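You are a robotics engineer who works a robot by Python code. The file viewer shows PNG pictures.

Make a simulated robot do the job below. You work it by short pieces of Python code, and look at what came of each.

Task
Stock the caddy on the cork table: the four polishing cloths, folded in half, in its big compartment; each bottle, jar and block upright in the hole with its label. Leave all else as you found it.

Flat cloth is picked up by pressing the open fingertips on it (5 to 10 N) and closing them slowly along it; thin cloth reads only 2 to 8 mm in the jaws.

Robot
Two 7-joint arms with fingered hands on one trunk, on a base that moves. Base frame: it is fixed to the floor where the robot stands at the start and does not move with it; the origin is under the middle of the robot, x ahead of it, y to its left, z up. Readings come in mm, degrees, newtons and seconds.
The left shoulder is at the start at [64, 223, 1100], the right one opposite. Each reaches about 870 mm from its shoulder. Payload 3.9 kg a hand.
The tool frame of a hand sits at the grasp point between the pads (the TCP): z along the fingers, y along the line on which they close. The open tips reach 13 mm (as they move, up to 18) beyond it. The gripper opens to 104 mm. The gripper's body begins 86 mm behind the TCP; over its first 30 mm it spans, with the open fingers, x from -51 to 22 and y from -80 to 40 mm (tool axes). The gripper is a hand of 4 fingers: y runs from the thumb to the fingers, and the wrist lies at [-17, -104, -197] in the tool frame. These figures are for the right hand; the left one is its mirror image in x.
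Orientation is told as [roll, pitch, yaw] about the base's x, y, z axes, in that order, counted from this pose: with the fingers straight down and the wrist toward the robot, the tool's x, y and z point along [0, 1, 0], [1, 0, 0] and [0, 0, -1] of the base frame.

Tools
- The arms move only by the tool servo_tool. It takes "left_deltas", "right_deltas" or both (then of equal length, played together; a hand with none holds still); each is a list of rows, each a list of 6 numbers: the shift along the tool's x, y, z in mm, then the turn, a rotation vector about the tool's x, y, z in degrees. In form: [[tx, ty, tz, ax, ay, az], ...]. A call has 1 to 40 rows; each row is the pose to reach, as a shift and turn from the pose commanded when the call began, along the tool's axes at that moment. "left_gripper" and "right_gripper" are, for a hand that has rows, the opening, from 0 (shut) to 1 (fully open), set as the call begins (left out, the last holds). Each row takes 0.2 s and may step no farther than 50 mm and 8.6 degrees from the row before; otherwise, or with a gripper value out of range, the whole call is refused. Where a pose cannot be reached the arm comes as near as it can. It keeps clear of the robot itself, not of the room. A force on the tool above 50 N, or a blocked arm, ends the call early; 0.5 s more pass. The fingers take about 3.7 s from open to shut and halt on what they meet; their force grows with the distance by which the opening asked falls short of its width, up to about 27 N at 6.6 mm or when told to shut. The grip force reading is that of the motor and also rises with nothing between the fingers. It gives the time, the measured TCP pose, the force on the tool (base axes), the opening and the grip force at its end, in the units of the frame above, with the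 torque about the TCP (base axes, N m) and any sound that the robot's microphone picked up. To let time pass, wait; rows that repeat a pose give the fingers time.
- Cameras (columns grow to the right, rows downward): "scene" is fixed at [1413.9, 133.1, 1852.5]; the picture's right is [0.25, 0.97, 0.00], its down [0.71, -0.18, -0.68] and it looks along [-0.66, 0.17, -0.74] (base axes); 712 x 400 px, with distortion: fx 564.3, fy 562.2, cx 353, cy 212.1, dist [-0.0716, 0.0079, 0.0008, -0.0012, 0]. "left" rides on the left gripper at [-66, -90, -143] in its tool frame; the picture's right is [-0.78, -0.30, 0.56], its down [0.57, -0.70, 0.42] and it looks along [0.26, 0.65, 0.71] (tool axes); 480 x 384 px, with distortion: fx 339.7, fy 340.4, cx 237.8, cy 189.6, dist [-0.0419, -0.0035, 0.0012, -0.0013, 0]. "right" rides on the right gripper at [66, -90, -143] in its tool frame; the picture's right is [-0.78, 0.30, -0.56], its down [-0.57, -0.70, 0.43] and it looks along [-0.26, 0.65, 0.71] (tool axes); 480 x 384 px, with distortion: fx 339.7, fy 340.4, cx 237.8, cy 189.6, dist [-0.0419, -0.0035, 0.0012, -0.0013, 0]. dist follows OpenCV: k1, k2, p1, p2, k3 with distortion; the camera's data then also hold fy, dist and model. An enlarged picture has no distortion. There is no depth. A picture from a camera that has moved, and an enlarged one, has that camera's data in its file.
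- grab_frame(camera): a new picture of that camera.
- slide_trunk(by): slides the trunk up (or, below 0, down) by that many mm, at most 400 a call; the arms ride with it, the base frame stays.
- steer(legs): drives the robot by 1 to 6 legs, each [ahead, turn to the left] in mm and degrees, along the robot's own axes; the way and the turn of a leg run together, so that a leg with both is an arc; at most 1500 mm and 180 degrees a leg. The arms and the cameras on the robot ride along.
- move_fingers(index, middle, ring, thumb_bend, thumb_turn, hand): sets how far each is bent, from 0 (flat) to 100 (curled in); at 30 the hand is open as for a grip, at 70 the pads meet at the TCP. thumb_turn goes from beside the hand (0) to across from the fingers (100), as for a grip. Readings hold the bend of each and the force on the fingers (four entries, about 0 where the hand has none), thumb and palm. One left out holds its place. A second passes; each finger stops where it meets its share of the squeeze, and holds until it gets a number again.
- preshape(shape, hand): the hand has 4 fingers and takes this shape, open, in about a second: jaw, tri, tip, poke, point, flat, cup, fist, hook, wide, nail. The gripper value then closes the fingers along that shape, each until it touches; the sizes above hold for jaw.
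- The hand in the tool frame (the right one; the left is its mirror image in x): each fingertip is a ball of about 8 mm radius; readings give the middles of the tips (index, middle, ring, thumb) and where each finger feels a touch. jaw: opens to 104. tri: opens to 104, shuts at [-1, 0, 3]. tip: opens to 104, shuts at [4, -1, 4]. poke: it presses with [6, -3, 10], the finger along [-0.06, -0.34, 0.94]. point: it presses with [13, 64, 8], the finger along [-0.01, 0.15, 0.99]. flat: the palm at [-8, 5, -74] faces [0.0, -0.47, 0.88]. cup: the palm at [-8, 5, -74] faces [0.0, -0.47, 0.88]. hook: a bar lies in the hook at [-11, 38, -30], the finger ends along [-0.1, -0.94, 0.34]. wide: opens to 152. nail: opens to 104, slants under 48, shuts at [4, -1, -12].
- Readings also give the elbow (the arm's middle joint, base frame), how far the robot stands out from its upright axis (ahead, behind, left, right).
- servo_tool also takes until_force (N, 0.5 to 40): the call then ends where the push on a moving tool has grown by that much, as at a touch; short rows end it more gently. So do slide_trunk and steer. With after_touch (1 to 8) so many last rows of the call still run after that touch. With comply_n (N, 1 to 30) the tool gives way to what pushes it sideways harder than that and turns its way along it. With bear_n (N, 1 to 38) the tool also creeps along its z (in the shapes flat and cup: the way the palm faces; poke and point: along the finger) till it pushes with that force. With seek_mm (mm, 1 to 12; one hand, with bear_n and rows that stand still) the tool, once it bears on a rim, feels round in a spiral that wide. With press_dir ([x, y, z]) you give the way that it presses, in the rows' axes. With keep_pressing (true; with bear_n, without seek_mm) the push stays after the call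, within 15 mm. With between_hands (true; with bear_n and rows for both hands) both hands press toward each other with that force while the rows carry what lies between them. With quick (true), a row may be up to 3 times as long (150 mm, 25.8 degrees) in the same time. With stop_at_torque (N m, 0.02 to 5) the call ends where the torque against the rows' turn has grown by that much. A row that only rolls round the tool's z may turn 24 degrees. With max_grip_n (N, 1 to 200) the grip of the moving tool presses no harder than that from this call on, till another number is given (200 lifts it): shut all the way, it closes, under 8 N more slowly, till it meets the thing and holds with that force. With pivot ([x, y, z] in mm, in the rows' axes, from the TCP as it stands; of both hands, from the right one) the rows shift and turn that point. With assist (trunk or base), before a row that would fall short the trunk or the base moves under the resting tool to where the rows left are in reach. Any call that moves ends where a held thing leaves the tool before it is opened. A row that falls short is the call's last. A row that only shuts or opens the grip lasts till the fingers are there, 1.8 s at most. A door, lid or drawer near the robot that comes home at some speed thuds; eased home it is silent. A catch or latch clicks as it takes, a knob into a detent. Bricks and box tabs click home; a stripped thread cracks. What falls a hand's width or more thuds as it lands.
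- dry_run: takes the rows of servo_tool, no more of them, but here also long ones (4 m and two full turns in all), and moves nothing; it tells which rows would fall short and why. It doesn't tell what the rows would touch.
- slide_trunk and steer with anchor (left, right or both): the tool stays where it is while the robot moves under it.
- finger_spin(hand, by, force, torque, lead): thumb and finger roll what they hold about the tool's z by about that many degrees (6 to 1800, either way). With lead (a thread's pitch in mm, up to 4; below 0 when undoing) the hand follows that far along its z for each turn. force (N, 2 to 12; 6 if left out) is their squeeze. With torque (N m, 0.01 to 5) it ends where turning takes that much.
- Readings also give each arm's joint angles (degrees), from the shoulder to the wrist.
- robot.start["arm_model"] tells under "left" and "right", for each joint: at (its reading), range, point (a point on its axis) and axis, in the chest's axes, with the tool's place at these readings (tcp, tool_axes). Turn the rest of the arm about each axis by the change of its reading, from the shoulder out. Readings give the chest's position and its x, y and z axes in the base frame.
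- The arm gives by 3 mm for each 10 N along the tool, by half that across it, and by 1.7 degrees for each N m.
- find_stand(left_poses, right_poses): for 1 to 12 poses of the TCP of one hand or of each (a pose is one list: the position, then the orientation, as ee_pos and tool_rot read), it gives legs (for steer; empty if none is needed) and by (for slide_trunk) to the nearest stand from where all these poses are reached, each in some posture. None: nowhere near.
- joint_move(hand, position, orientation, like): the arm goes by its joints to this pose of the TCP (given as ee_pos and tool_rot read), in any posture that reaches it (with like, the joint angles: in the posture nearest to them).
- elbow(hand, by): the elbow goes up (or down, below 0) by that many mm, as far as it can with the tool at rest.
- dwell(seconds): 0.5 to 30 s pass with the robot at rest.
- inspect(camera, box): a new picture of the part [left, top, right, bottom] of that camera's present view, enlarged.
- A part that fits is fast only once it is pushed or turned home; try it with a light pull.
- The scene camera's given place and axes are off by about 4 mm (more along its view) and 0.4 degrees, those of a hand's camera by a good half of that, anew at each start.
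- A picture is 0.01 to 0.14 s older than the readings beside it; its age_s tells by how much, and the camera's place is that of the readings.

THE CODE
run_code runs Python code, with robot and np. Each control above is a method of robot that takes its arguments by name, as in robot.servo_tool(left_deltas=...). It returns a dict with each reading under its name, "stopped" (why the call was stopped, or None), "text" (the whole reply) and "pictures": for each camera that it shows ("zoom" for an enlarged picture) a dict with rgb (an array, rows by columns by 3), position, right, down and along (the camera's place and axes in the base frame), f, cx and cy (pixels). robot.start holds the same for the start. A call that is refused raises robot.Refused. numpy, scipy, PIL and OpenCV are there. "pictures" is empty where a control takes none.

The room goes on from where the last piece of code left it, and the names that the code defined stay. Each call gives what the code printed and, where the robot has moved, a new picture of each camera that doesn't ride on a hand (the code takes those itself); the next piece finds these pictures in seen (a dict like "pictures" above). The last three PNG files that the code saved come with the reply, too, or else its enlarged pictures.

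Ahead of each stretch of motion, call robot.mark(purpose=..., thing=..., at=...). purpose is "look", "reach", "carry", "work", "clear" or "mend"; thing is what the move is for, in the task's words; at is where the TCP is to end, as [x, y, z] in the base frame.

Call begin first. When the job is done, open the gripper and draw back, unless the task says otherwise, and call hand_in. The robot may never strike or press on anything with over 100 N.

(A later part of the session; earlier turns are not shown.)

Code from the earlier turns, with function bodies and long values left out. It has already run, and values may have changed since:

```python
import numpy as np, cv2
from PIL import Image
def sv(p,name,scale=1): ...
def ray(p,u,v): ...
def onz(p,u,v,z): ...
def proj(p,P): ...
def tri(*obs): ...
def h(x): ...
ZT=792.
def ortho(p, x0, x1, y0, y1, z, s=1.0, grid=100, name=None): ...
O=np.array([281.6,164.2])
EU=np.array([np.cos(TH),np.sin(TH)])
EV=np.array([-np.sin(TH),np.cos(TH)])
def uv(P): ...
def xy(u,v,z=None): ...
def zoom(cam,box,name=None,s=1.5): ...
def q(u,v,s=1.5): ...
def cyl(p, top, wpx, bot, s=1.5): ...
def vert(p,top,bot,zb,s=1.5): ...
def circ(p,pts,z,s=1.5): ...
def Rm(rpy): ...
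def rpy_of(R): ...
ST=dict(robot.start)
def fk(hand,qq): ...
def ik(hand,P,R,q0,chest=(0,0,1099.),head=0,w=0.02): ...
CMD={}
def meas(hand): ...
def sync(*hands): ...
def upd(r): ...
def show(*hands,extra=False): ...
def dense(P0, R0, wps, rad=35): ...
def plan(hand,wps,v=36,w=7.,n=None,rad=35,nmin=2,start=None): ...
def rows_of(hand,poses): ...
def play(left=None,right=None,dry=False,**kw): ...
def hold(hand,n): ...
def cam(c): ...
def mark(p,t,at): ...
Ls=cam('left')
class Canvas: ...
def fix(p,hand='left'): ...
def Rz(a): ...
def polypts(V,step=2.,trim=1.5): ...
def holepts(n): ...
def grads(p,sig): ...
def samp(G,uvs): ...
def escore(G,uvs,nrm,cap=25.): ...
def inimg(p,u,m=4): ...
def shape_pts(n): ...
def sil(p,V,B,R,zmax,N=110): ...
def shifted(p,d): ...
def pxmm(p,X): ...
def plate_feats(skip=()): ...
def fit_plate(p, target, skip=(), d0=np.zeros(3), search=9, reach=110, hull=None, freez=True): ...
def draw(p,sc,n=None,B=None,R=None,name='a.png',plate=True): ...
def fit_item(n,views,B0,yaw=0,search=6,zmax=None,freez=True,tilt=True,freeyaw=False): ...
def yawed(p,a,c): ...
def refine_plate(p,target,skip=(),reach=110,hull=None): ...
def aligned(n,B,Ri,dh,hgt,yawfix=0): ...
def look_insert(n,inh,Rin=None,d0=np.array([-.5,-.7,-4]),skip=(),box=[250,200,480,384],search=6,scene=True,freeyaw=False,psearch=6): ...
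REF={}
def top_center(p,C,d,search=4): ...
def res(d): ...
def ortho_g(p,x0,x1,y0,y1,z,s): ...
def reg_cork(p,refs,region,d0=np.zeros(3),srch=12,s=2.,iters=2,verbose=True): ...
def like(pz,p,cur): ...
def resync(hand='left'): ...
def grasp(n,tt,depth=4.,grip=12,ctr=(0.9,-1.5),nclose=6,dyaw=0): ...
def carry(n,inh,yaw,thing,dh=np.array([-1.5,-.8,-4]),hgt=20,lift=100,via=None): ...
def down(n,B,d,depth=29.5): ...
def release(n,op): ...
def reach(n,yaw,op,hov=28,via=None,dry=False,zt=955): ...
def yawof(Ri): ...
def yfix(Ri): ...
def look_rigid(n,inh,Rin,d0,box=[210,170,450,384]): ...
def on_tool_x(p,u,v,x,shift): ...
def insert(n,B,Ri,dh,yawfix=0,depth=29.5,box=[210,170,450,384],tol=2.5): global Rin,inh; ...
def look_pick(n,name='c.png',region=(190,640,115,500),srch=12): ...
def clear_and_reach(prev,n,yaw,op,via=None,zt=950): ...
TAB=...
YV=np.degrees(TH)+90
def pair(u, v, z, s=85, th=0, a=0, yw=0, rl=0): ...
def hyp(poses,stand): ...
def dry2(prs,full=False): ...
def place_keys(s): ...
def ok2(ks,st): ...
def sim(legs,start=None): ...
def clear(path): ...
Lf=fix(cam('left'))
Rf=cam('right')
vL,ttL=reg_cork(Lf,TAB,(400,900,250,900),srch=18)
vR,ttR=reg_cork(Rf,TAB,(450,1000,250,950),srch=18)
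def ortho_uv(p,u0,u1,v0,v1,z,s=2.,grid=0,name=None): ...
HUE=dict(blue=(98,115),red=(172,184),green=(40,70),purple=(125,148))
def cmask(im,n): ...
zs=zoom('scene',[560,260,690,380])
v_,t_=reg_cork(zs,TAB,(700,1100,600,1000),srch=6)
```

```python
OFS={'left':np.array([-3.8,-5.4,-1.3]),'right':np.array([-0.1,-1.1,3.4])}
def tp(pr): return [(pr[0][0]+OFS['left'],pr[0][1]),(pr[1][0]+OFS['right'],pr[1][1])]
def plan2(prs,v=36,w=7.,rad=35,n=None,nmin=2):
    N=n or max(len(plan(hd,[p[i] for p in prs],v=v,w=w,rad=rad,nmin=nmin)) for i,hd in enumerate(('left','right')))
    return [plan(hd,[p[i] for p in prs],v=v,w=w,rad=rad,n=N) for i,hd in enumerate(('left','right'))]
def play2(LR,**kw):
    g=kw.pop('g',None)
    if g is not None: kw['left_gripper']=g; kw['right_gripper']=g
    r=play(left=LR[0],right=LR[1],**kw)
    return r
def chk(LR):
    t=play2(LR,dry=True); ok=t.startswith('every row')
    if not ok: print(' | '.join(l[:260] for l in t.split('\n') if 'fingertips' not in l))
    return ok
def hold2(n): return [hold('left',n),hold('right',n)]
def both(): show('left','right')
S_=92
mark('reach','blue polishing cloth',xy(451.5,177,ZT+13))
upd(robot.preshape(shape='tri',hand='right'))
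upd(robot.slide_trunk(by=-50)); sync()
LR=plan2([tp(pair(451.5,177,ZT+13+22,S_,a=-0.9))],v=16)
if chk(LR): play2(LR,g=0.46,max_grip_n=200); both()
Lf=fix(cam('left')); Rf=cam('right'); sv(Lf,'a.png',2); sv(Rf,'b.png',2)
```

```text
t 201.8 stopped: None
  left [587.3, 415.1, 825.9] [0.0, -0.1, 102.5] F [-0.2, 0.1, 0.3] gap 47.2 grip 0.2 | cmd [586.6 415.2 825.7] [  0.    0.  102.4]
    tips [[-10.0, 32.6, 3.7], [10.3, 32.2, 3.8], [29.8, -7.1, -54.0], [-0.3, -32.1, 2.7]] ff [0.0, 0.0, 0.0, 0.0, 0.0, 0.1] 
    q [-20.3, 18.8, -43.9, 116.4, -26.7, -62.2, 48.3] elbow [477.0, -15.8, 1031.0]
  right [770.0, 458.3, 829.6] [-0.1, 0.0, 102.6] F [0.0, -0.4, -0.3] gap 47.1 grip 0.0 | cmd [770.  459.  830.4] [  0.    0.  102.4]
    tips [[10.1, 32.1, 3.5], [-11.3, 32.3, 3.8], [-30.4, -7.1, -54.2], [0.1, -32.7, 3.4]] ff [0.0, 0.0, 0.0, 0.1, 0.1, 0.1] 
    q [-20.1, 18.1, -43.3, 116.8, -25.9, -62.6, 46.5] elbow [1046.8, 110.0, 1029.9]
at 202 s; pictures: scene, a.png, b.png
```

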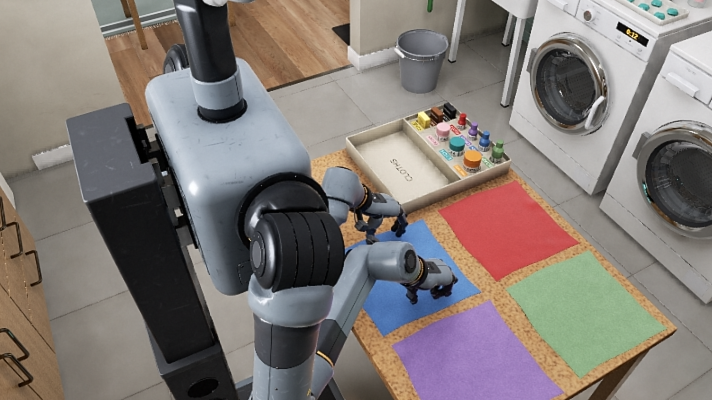

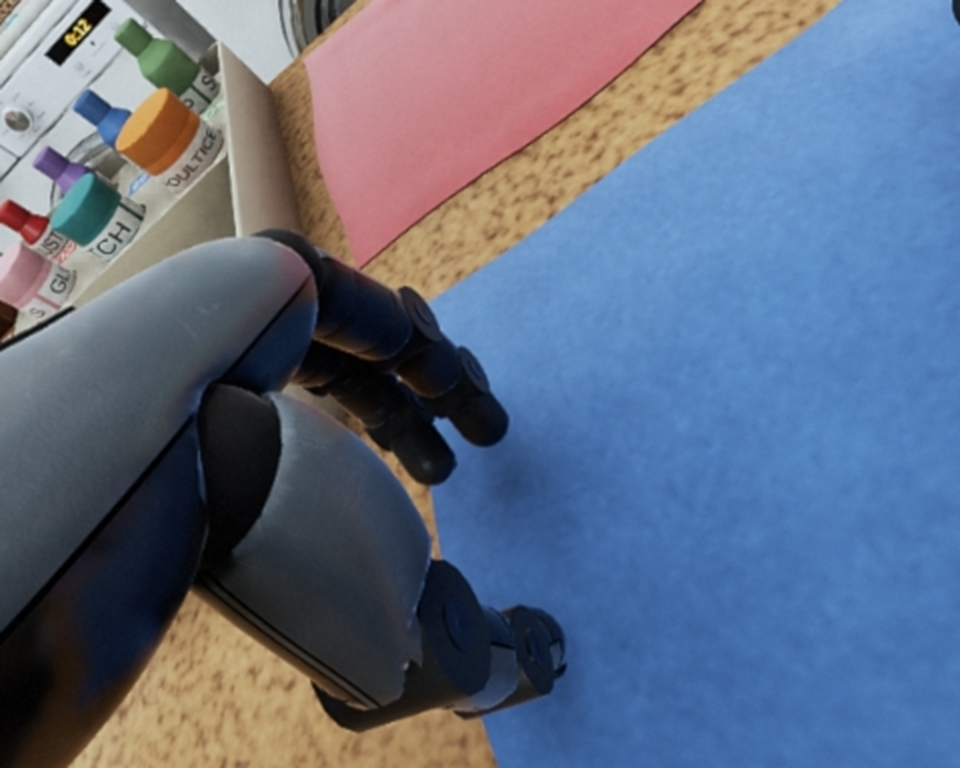

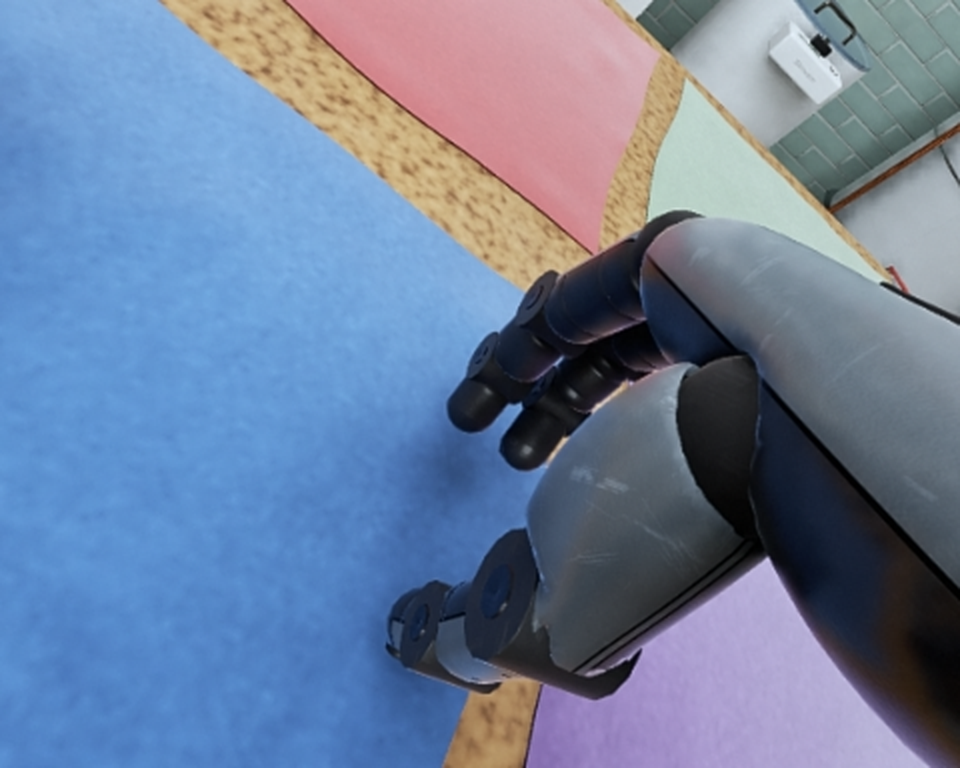

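```python
import warnings; warnings.filterwarnings('ignore')
def where(verbose=True):
    out={}
    for hd in ('left','right'):
        p=fix(cam(hd),hd); P,R=meas(hd); r=reg_cork(p,TAB,(P[0]-260,P[0]+260,P[1]-200,P[1]+300),d0=-OFS[hd],srch=9,verbose=verbose)
        if r is None: continue
        v,t_=r; Q=np.r_[P[:2],ZT]; out[hd]=t_(Q)-Q; print(hd,'told-scene',out[hd],'TCP in uv',uv(P-out[hd]),'height',round(P[2]-out[hd][2]-ZT,1))
    return out
w=where()
for hd in w:
    if np.linalg.norm(w[hd]-OFS[hd])<7: OFS[hd]=w[hd]
LR=plan2([tp(pair(451.5,177,ZT+13+5,S_,a=-0.9))],v=8,nmin=3)
play2(LR)
mark('work','blue polishing cloth',xy(451.5,177,ZT+12))
play2(hold2(5),bear_n=7); both(); print(ST.get('left_touch'),ST.get('right_touch'))
sv(cam('left'),'a.png',2); sv(cam('right'),'b.png',2)
```

```text
matches 80 x [-0.56, 4.15, 0.72, 0.63, -1.01, 1.14] rms 0.06
left told-scene [-1.2 -4.4  0.1] TCP in uv [357.4 177.8] height 33.8
matches 43 x [-0.23, 1.89, -4.66, -0.12, -0.04, 0.01] rms 0.04
right told-scene [ 0.1 -1.5  4.8] TCP in uv [543.2 175.4] height 32.8
t 204.7 stopped: None
  left [589.7, 416.3, 807.9] [0.1, -0.4, 102.5] F [-0.8, 0.0, 7.1] gap 47.9 grip 0.1 | cmd [589.7 416.3 807.9] [  0.1  -0.4 102.5]
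    tips [[-10.0, 32.6, 3.7], [10.2, 30.5, 4.5], [29.8, -7.1, -54.0], [-0.2, -33.1, 2.6]] ff [0.0, 0.1, 0.0, 0.0, 0.2, 0.1] 
    q [-20.0, 18.0, -44.0, 112.6, -28.0, -59.3, 50.0] elbow [479.9, -13.0, 1029.0]
  right [770.0, 458.5, 812.6] [-0.1, -0.4, 102.6] F [0.4, -1.1, 7.3] gap 48.1 grip 0.0 | cmd [770.  458.5 812.6] [ -0.1  -0.4 102.6]
    tips [[10.4, 31.6, 4.4], [-11.2, 31.2, 4.0], [-30.4, -7.1, -54.2], [-0.4, -32.8, 3.2]] ff [0.0, 0.0, 0.0, 0.0, 0.2, 0.0] 
    q [-20.2, 17.8, -43.2, 113.4, -27.2, -59.4, 48.1] elbow [1044.9, 109.0, 1029.0]
[[-6.9, 18.2, 4.1], [8.9, 17.3, 3.8], None, [0.2, -25.4, 3.6]] None
at 205 s; pictures: scene, a.png, b.png
```

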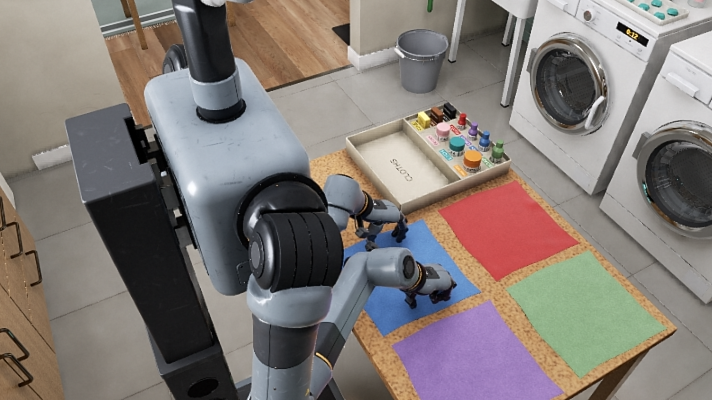

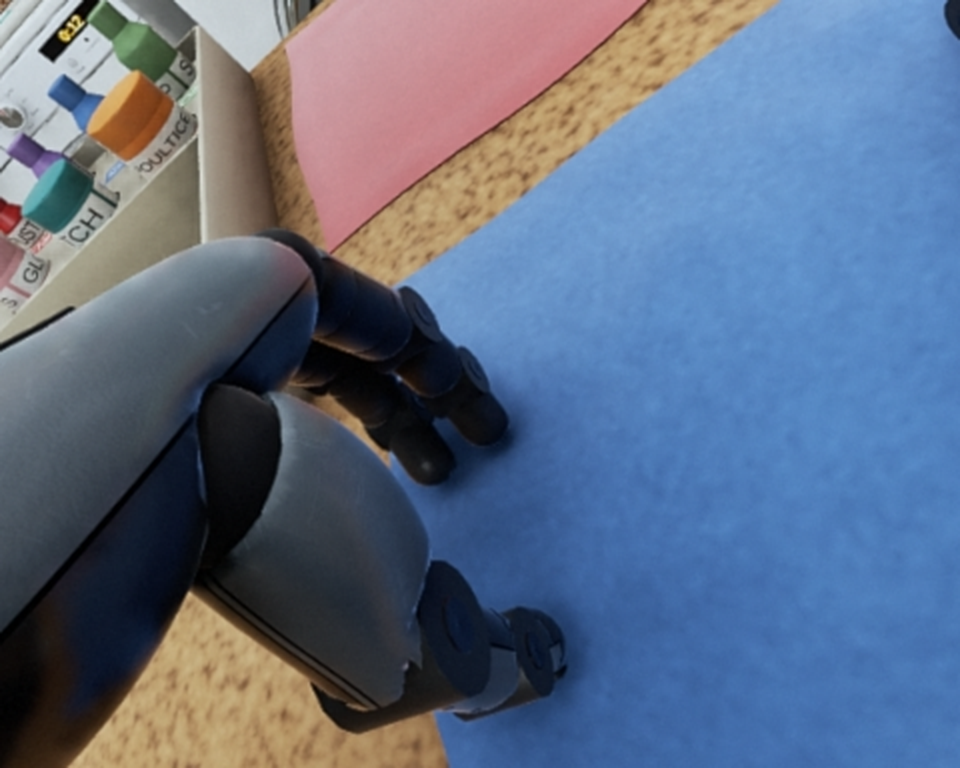

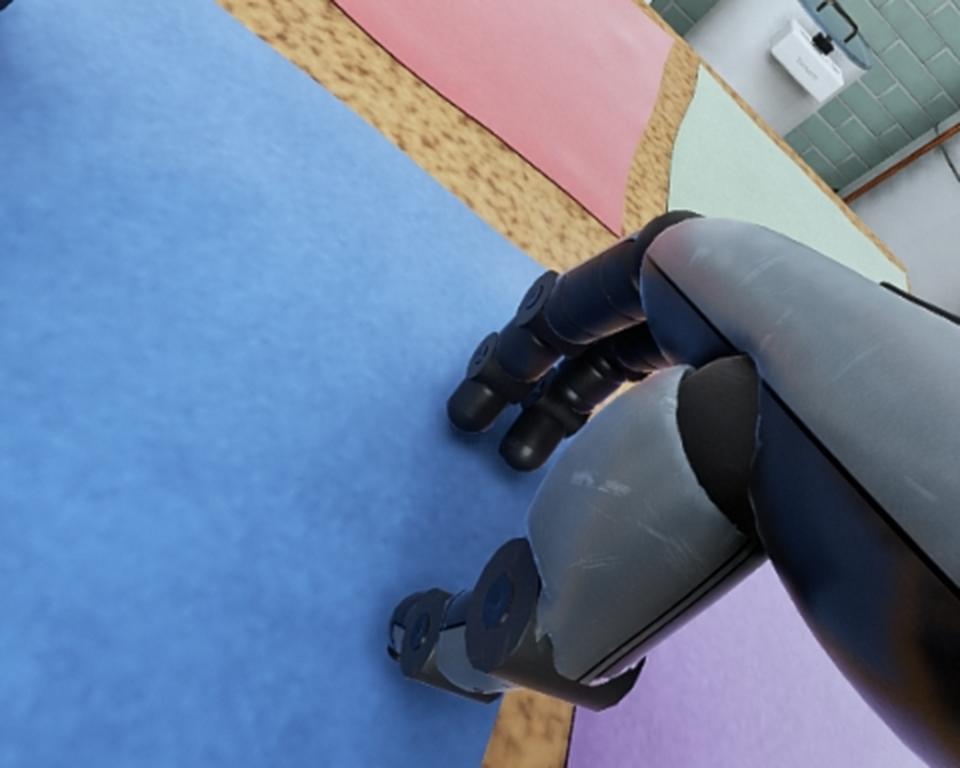

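```python
def cop():
    for hd in ('left','right'):
        P,R=meas(hd); F=R.T@np.array(ST[hd+'_force']); T=R.T@np.array(ST[hd+'_torque'])*1000; z=15
        y=(T[0]+z*F[1])/F[2]; x=(z*F[0]-T[1])/F[2]; print(hd,'F tool',F,'T',T,'centre of pressure x,y',round(x,1),round(y,1))
cop()
zoom('left',[190,180,310,370],'a.png',2); zoom('right',[170,180,290,370],'b.png',2); zoom('scene',[350,200,470,320],'c.png')
```

```text
left F tool [ 0.8  0.2 -7.1] T [ 45.6  71.7 -19.4] centre of pressure x,y 8.4 -6.9
right F tool [-0.2 -1.1 -7.3] T [-42.1 -41.  109.8] centre of pressure x,y -5.3 8.0
at 205 s; pictures: a.png, b.png, c.png
```

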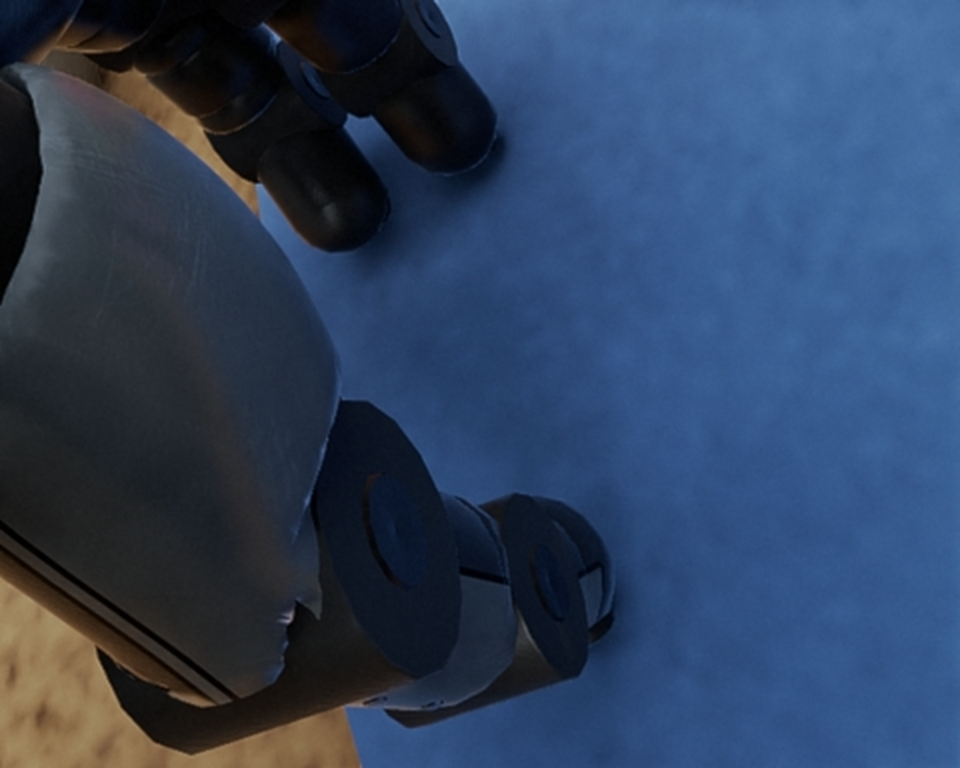

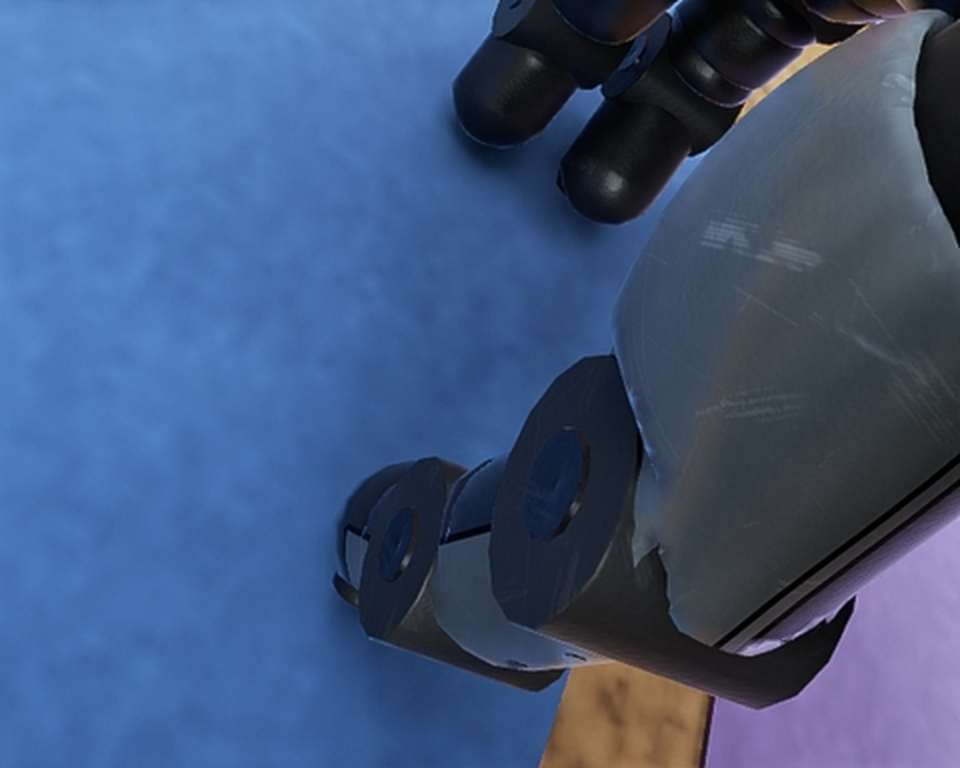

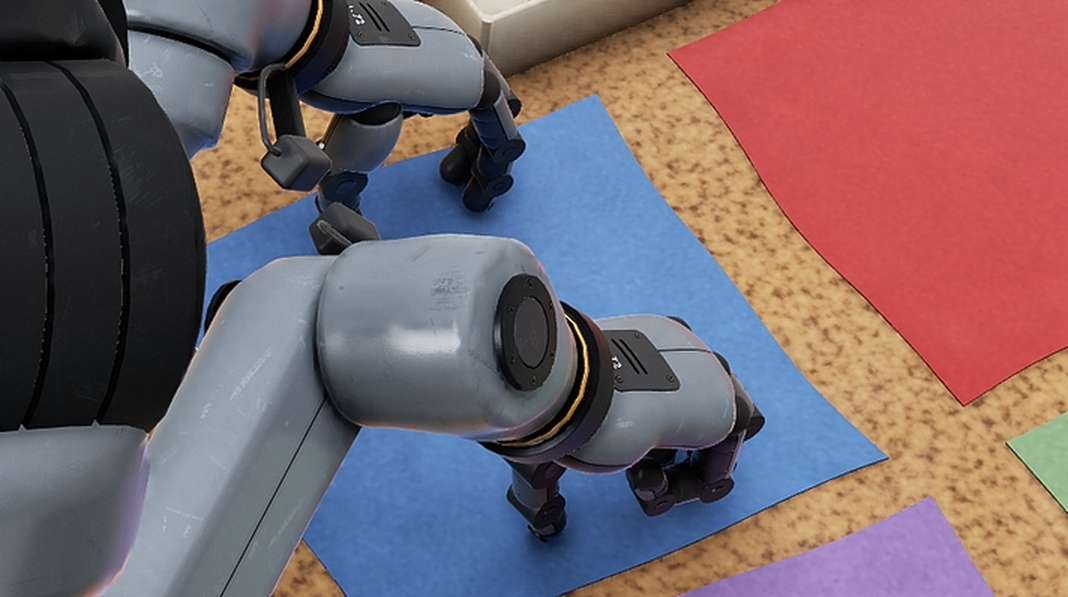

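```python
play2(hold2(11),g=0.0,bear_n=7); both()
sv(cam('left'),'a.png',2); sv(cam('right'),'b.png',2); zoom('scene',[350,200,470,320],'c.png')
```

```text
t 206.9 stopped: stopped in row 1 (left hand): the held thing left the tool; the commanded pose is now the measured one
  left [589.9, 416.4, 807.7] [0.0, -0.2, 102.5] F [0.3, -0.4, 7.4] gap 2.9 grip 0.0 | cmd [589.9 416.4 807.7] [ -0.   -0.2 102.5]
    tips [[-7.5, 5.1, 4.2], [10.3, 11.1, 4.3], [29.8, -7.1, -54.0], [-0.7, -10.9, 3.6]] ff [0.0, 0.0, 0.0, 0.0, 2.4, 0.0] 
    q [-20.0, 18.1, -44.0, 112.6, -27.8, -59.2, 49.9] elbow [480.0, -14.1, 1030.2]
  right [769.2, 458.7, 813.2] [0.0, -0.2, 102.7] F [-0.3, 0.7, 5.6] gap 7.0 grip 26.9 | cmd [769.2 458.7 813.2] [  0.   -0.2 102.7]
    tips [[7.4, 5.8, 2.7], [-11.4, 8.1, -0.7], [-29.8, -5.9, -63.2], [-0.2, -2.0, -2.1]] ff [0.0, 0.0, 0.0, 0.1, 0.0, 0.0] 
    q [-20.1, 17.7, -43.2, 113.6, -26.8, -59.7, 47.8] elbow [1044.9, 109.0, 1029.0]
  ! left_touch: [-, -, -, [-4.7, -14.3, 13.3]]
  ! stopped in row 1 (left hand): the held thing left the tool; the commanded pose is now the measured one
at 207 s; pictures: scene, a.png, b.png, c.png
```

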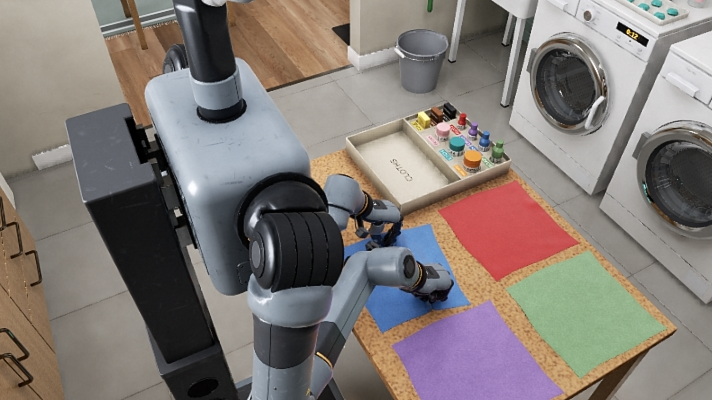

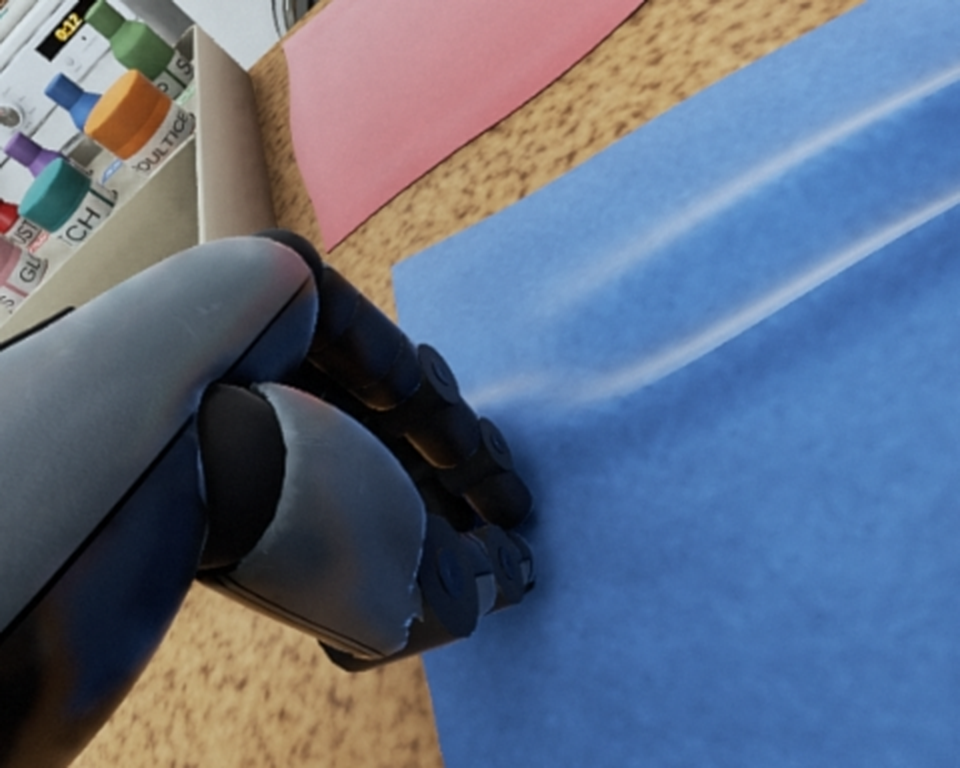

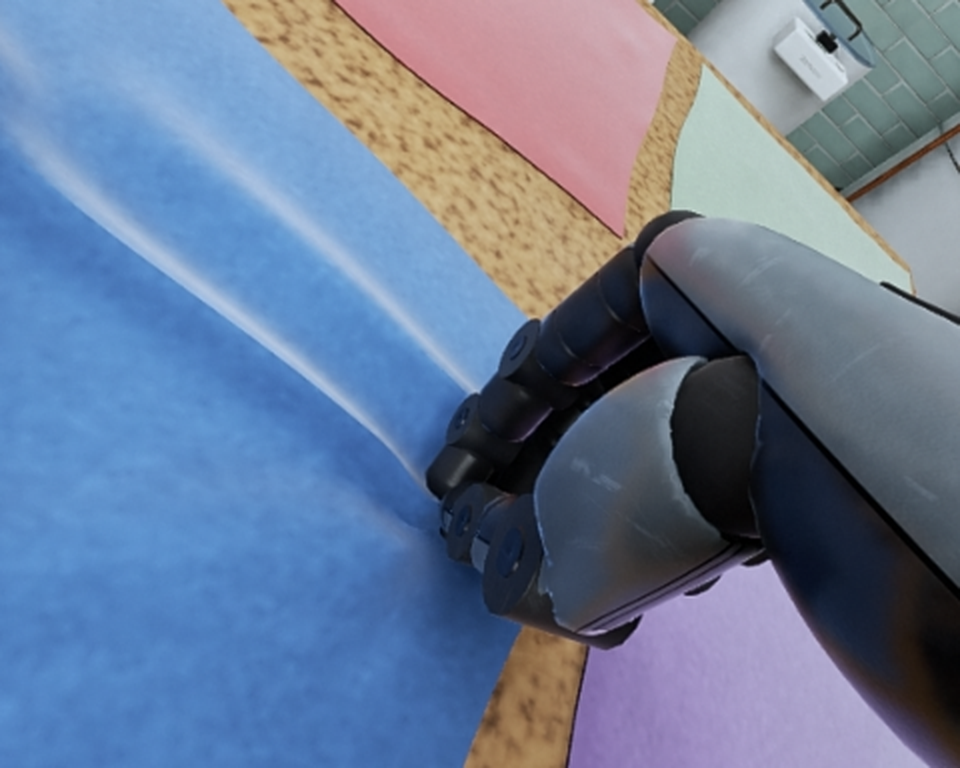

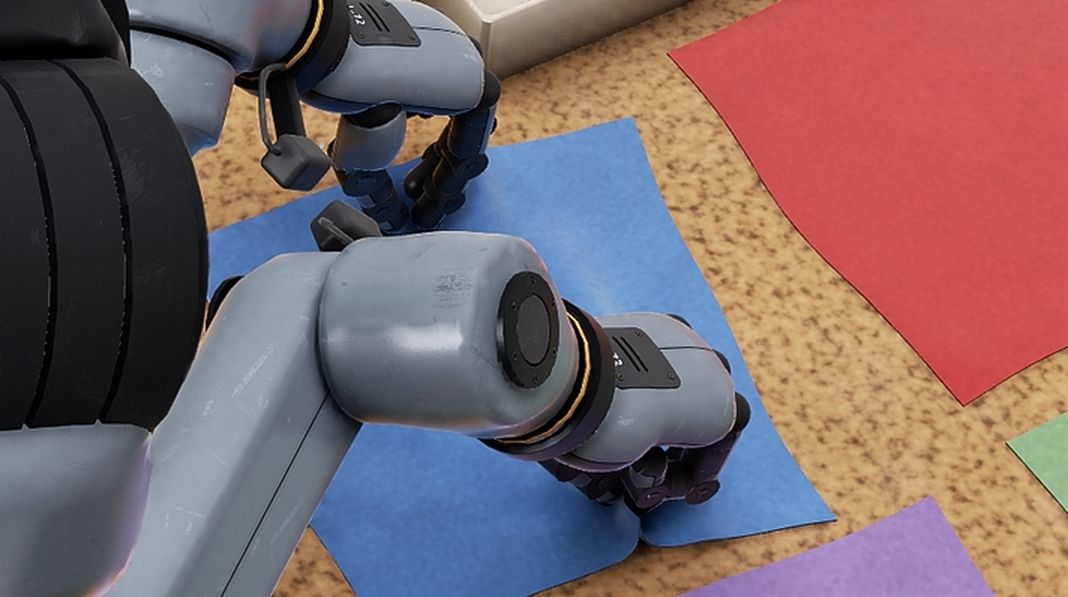

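```python
zs=zoom('scene',[335,205,495,340]); ortho_uv(zs,300,620,20,330,ZT+1,2.5,25,'a.png')
zoom('scene',[400,270,470,325],'b.png'); zoom('scene',[355,205,425,260],'c.png')
print(ST['left_bend'],ST['right_bend']); cop()
```

```text
[71.0, 68.0, 95.0, 68.0, 100.0] [71.0, 71.0, 100.0, 68.0, 100.0]
left F tool [-0.2 -0.4 -7.4] T [97.6 21.7 -9.9] centre of pressure x,y 3.3 -12.3
right F tool [ 0.1  0.8 -5.6] T [-94.4   9.4  20. ] centre of pressure x,y 1.3 14.8
at 207 s; pictures: a.png, b.png, c.png
```

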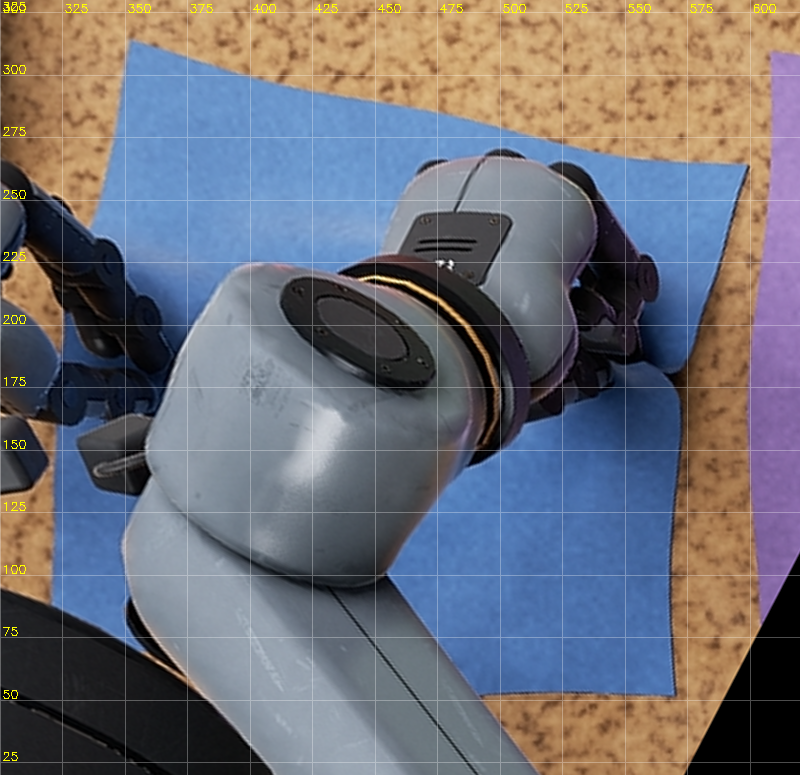

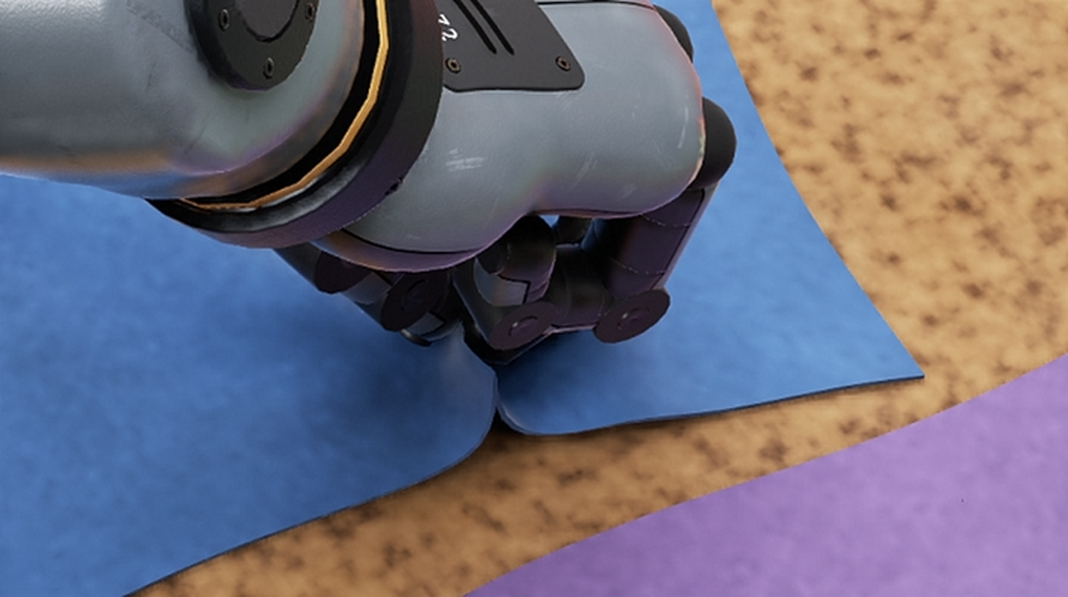

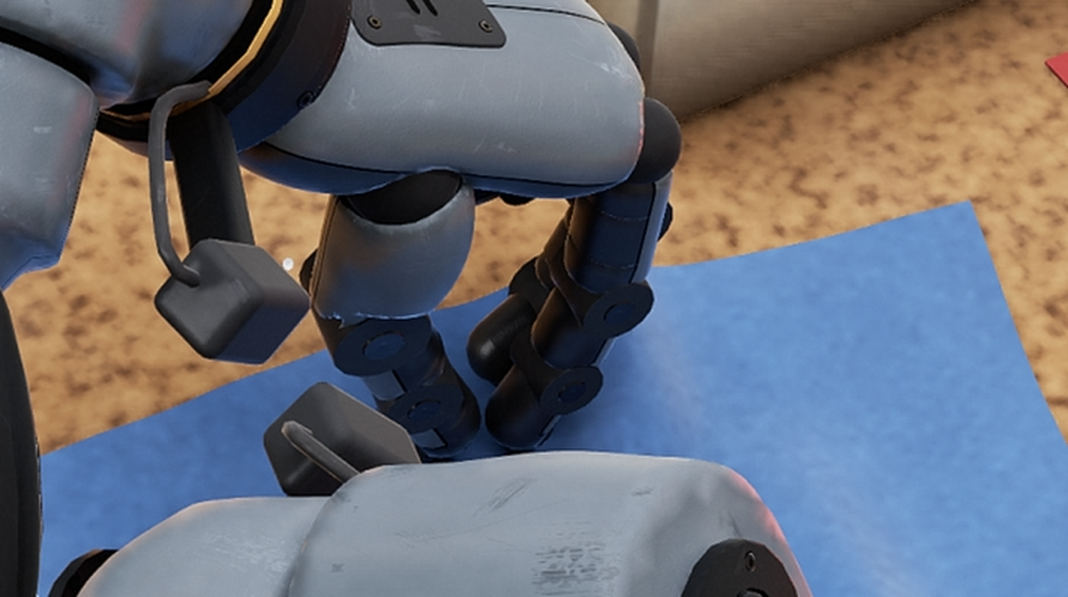

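```python
mark('mend','blue polishing cloth',xy(451.5,177,ZT+26))
sync()
up=[[(CMD[hd][0]+[0,0,k],CMD[hd][1]) for k in (3,6,8,10,10,10,10,10,10,10,10,10,10,10)] for hd in ('left','right')]
play2(up,g=0.9); both()
zs=zoom('scene',[335,205,495,340]); ortho_uv(zs,300,620,20,330,ZT+1,2.5,25,'c.png')
sv(cam('left'),'a.png',2); sv(cam('right'),'b.png',2)
```

```text
t 209.8 stopped: None
  left [589.6, 416.3, 815.0] [0.0, -0.1, 102.5] F [0.2, 0.3, -0.1] gap 92.0 grip 0.0 | cmd [589.9 416.4 817.7] [ -0.   -0.2 102.5]
    tips [[-12.7, 53.9, 3.1], [11.4, 54.4, 4.6], [29.8, -7.1, -54.0], [0.0, -55.1, 3.3]] ff [0.0, 0.0, 0.0, 0.0, 0.0, 0.1] 
    q [-20.1, 18.1, -44.0, 114.1, -27.4, -60.6, 49.1] elbow [480.0, -14.1, 1030.2]
  right [769.7, 458.0, 820.1] [-0.1, 0.0, 102.6] F [0.1, -0.4, -0.2] gap 93.6 grip 0.0 | cmd [769.2 458.7 823.2] [  0.   -0.2 102.7]
    tips [[12.5, 53.9, 3.9], [-10.6, 55.3, 4.8], [-30.1, -7.6, -53.8], [-0.1, -56.0, 3.7]] ff [0.0, 0.1, 0.0, 0.1, 0.1, 0.0] 
    q [-20.2, 17.8, -43.2, 115.1, -26.4, -61.0, 47.0] elbow [1044.9, 109.0, 1029.0]
at 210 s; pictures: scene, c.png, a.png, b.png
```

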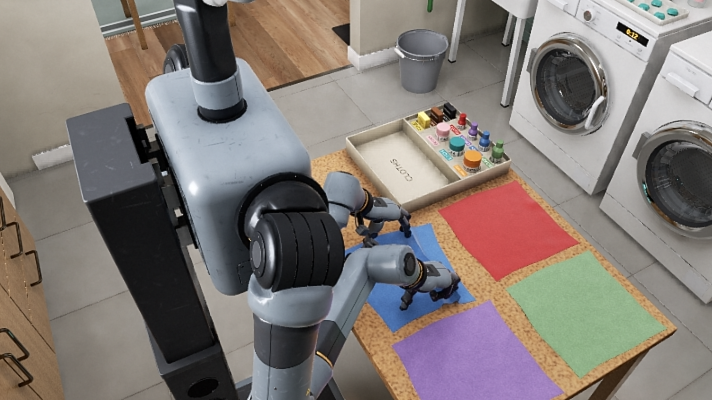

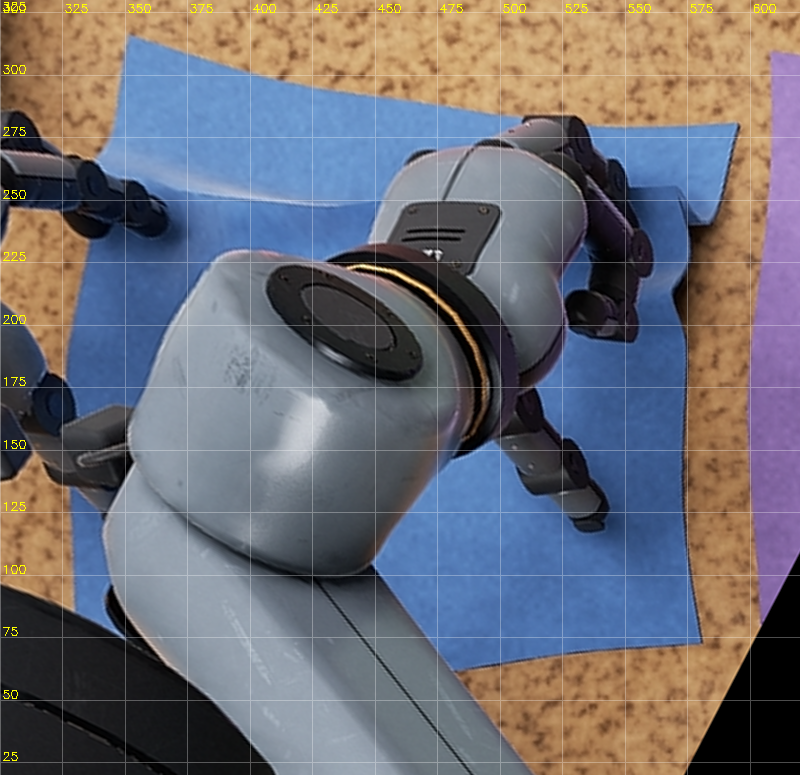

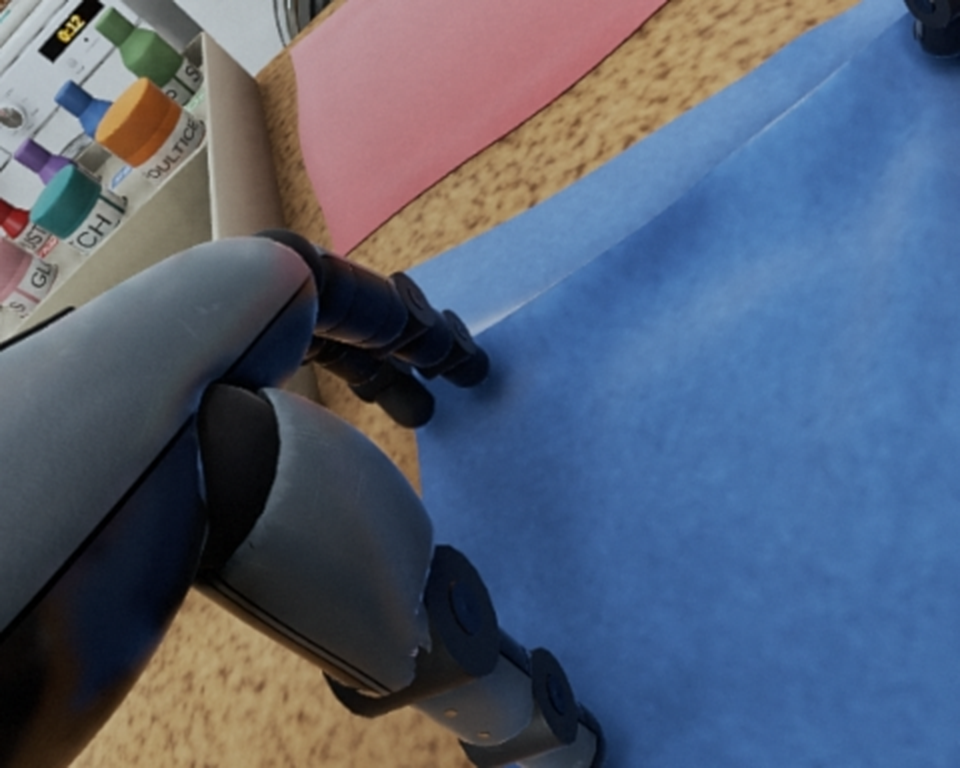

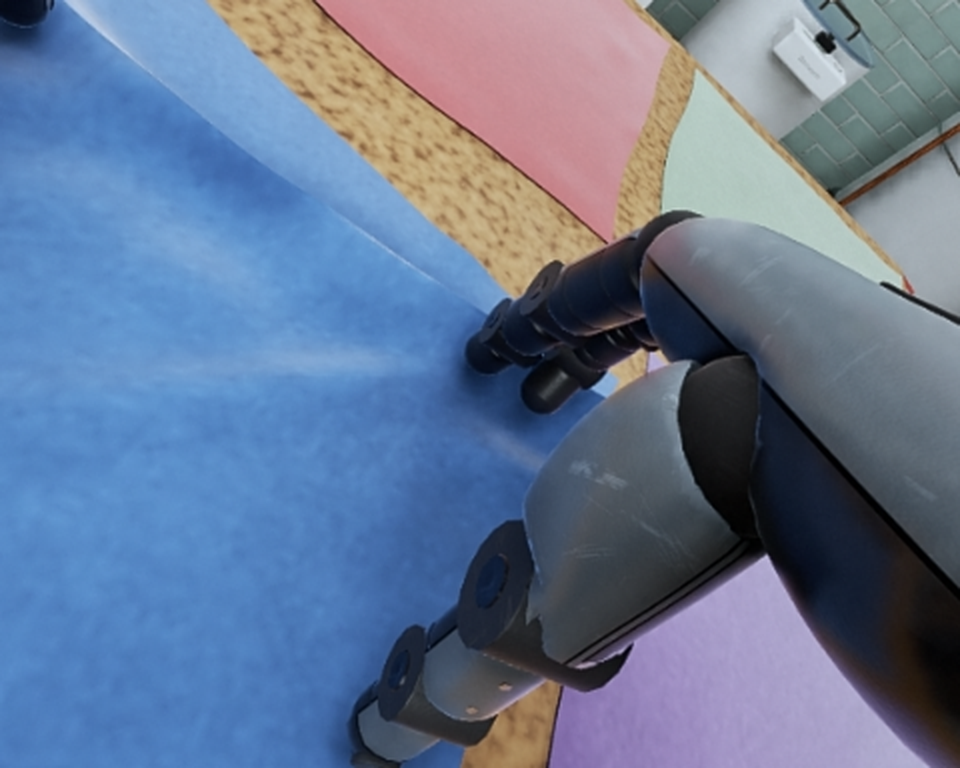

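```python
zoom('scene',[415,262,485,312],'a.png')
zr=zoom('right',[215,130,325,225],'b.png',2)
zl=zoom('left',[170,130,270,220],'c.png',2)
def tool_pt(p,hand,u,v,x,s=2):
    P,R=meas(hand); o,d=ray(fix(p,hand),*q(u,v,s)); o=R.T@(o-P); d=R.T@d; return o+d*(x-o[0])/d[0]
Lf=cam('left')
print('gap92 DIP',tool_pt(Lf,'left',461,330,-20),'PIP',tool_pt(Lf,'left',413,298,-20))
print('gap48 DIP',tool_pt(Lf,'left',473,372,-18),'PIP',tool_pt(Lf,'left',419,314,-19),'thIP',tool_pt(Lf,'left',532,647,-9))
print('gap3 DIP',tool_pt(Lf,'left',495,445,-16),'PIP',tool_pt(Lf,'left',438,370,-17))
print('gap92 thIP',tool_pt(Lf,'left',555,700,-9))
```

```text
gap92 DIP [-20.   52.2 -11.5] PIP [-20.   47.2 -35.8]
gap48 DIP [-18.   36.9 -10.5] PIP [-19.   43.4 -33.5] thIP [ -9.  -39.8 -16.6]
gap3 DIP [-16.   11.6 -10.9] PIP [-17.   26.2 -30.2]
gap92 thIP [ -9.  -50.6 -15. ]
at 210 s; pictures: a.png, b.png, c.png
```

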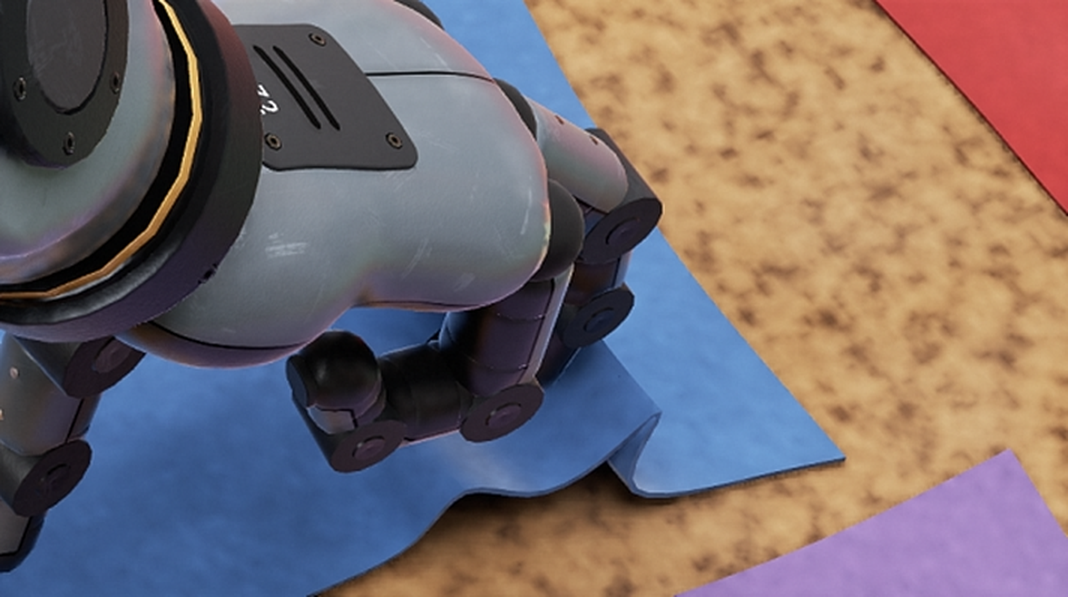

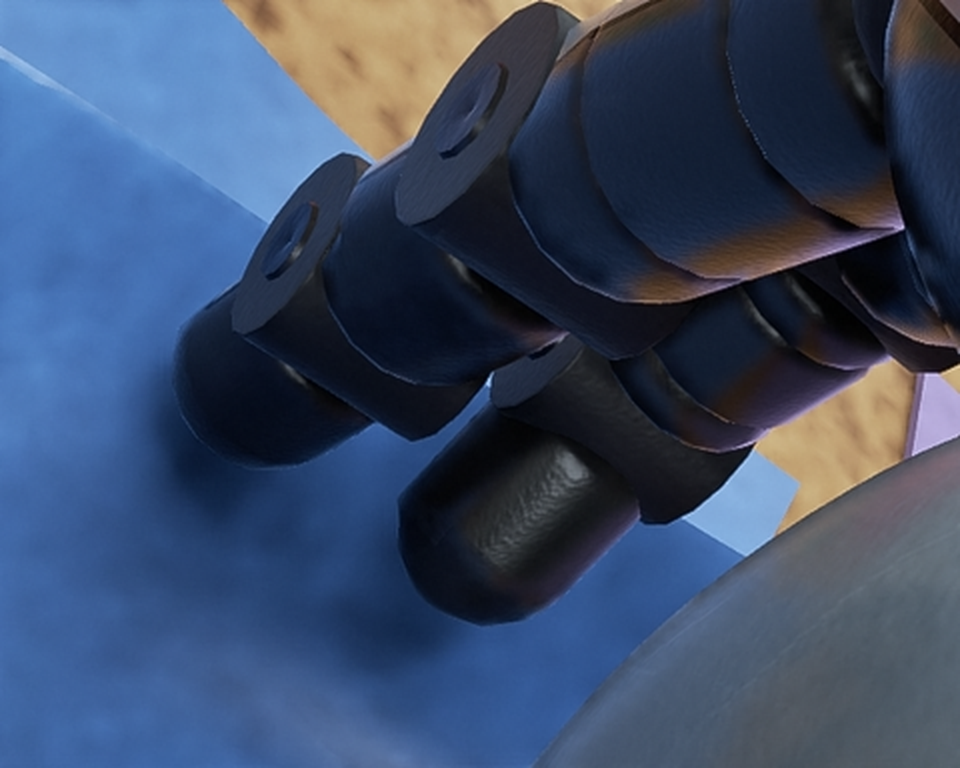

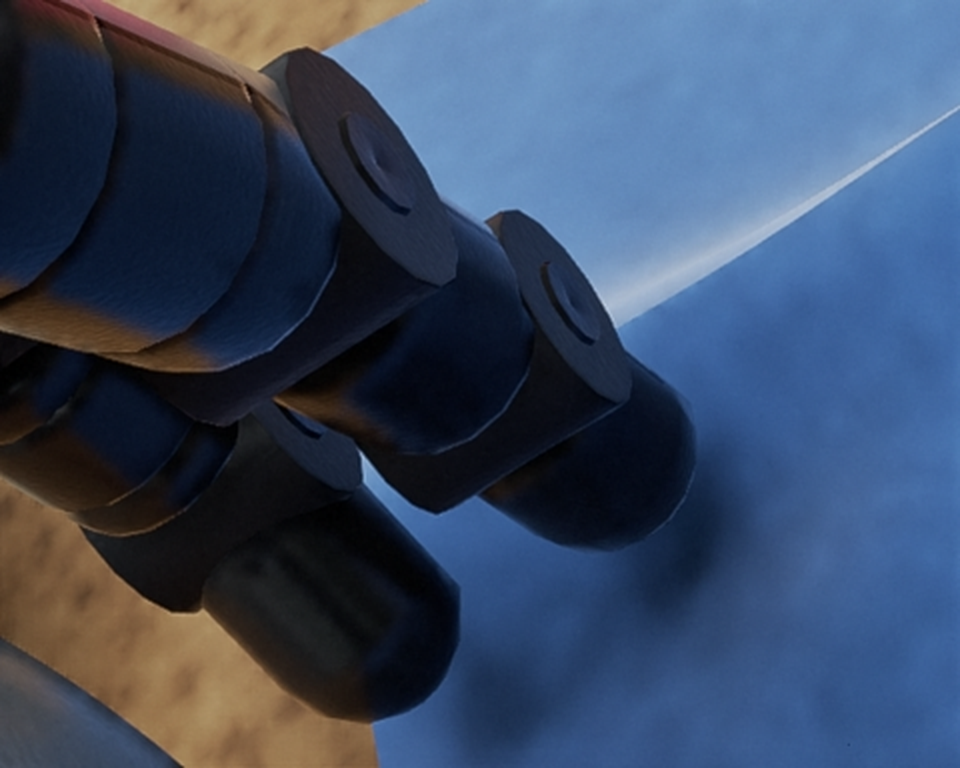

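```python
sync()
def one(hd,u,v,z,th=0,a=0):
    return (xy(u,v,z)+OFS[hd],Rz(YV+a)@Rm([0,-th,0]))
ps=plan('right',[one('right',543,177,ZT+46,-3),one('right',552,208,ZT+50,-8)],v=14,rad=15)
play(right=ps,right_gripper=1.0); show('right')
zs=zoom('scene',[335,205,495,340]); ortho_uv(zs,300,620,20,330,ZT+1,2.5,25,'c.png'); zoom('scene',[415,262,485,312],'a.png'); sv(cam('right'),'b.png',2)
```

```text
t 211.5 stopped: None
  right [770.7, 492.3, 847.5] [0.3, 7.7, 103.2] F [0.3, -0.6, -0.1] gap 97.8 grip 0.1 | cmd [771.1 492.1 846.8] [  0.    8.  103.3]
    tips [[12.9, 58.8, 2.8], [-11.0, 59.4, 3.2], [-30.1, -7.6, -53.8], [-0.7, -60.1, 0.7]] ff [0.0, 0.0, 0.1, 0.1, 0.0, 0.0] 
    q [-10.9, 15.1, -38.1, 116.3, -12.2, -74.8, 38.2] elbow [1027.2, 156.9, 1016.8]
at 213 s; pictures: scene, c.png, a.png, b.png
```

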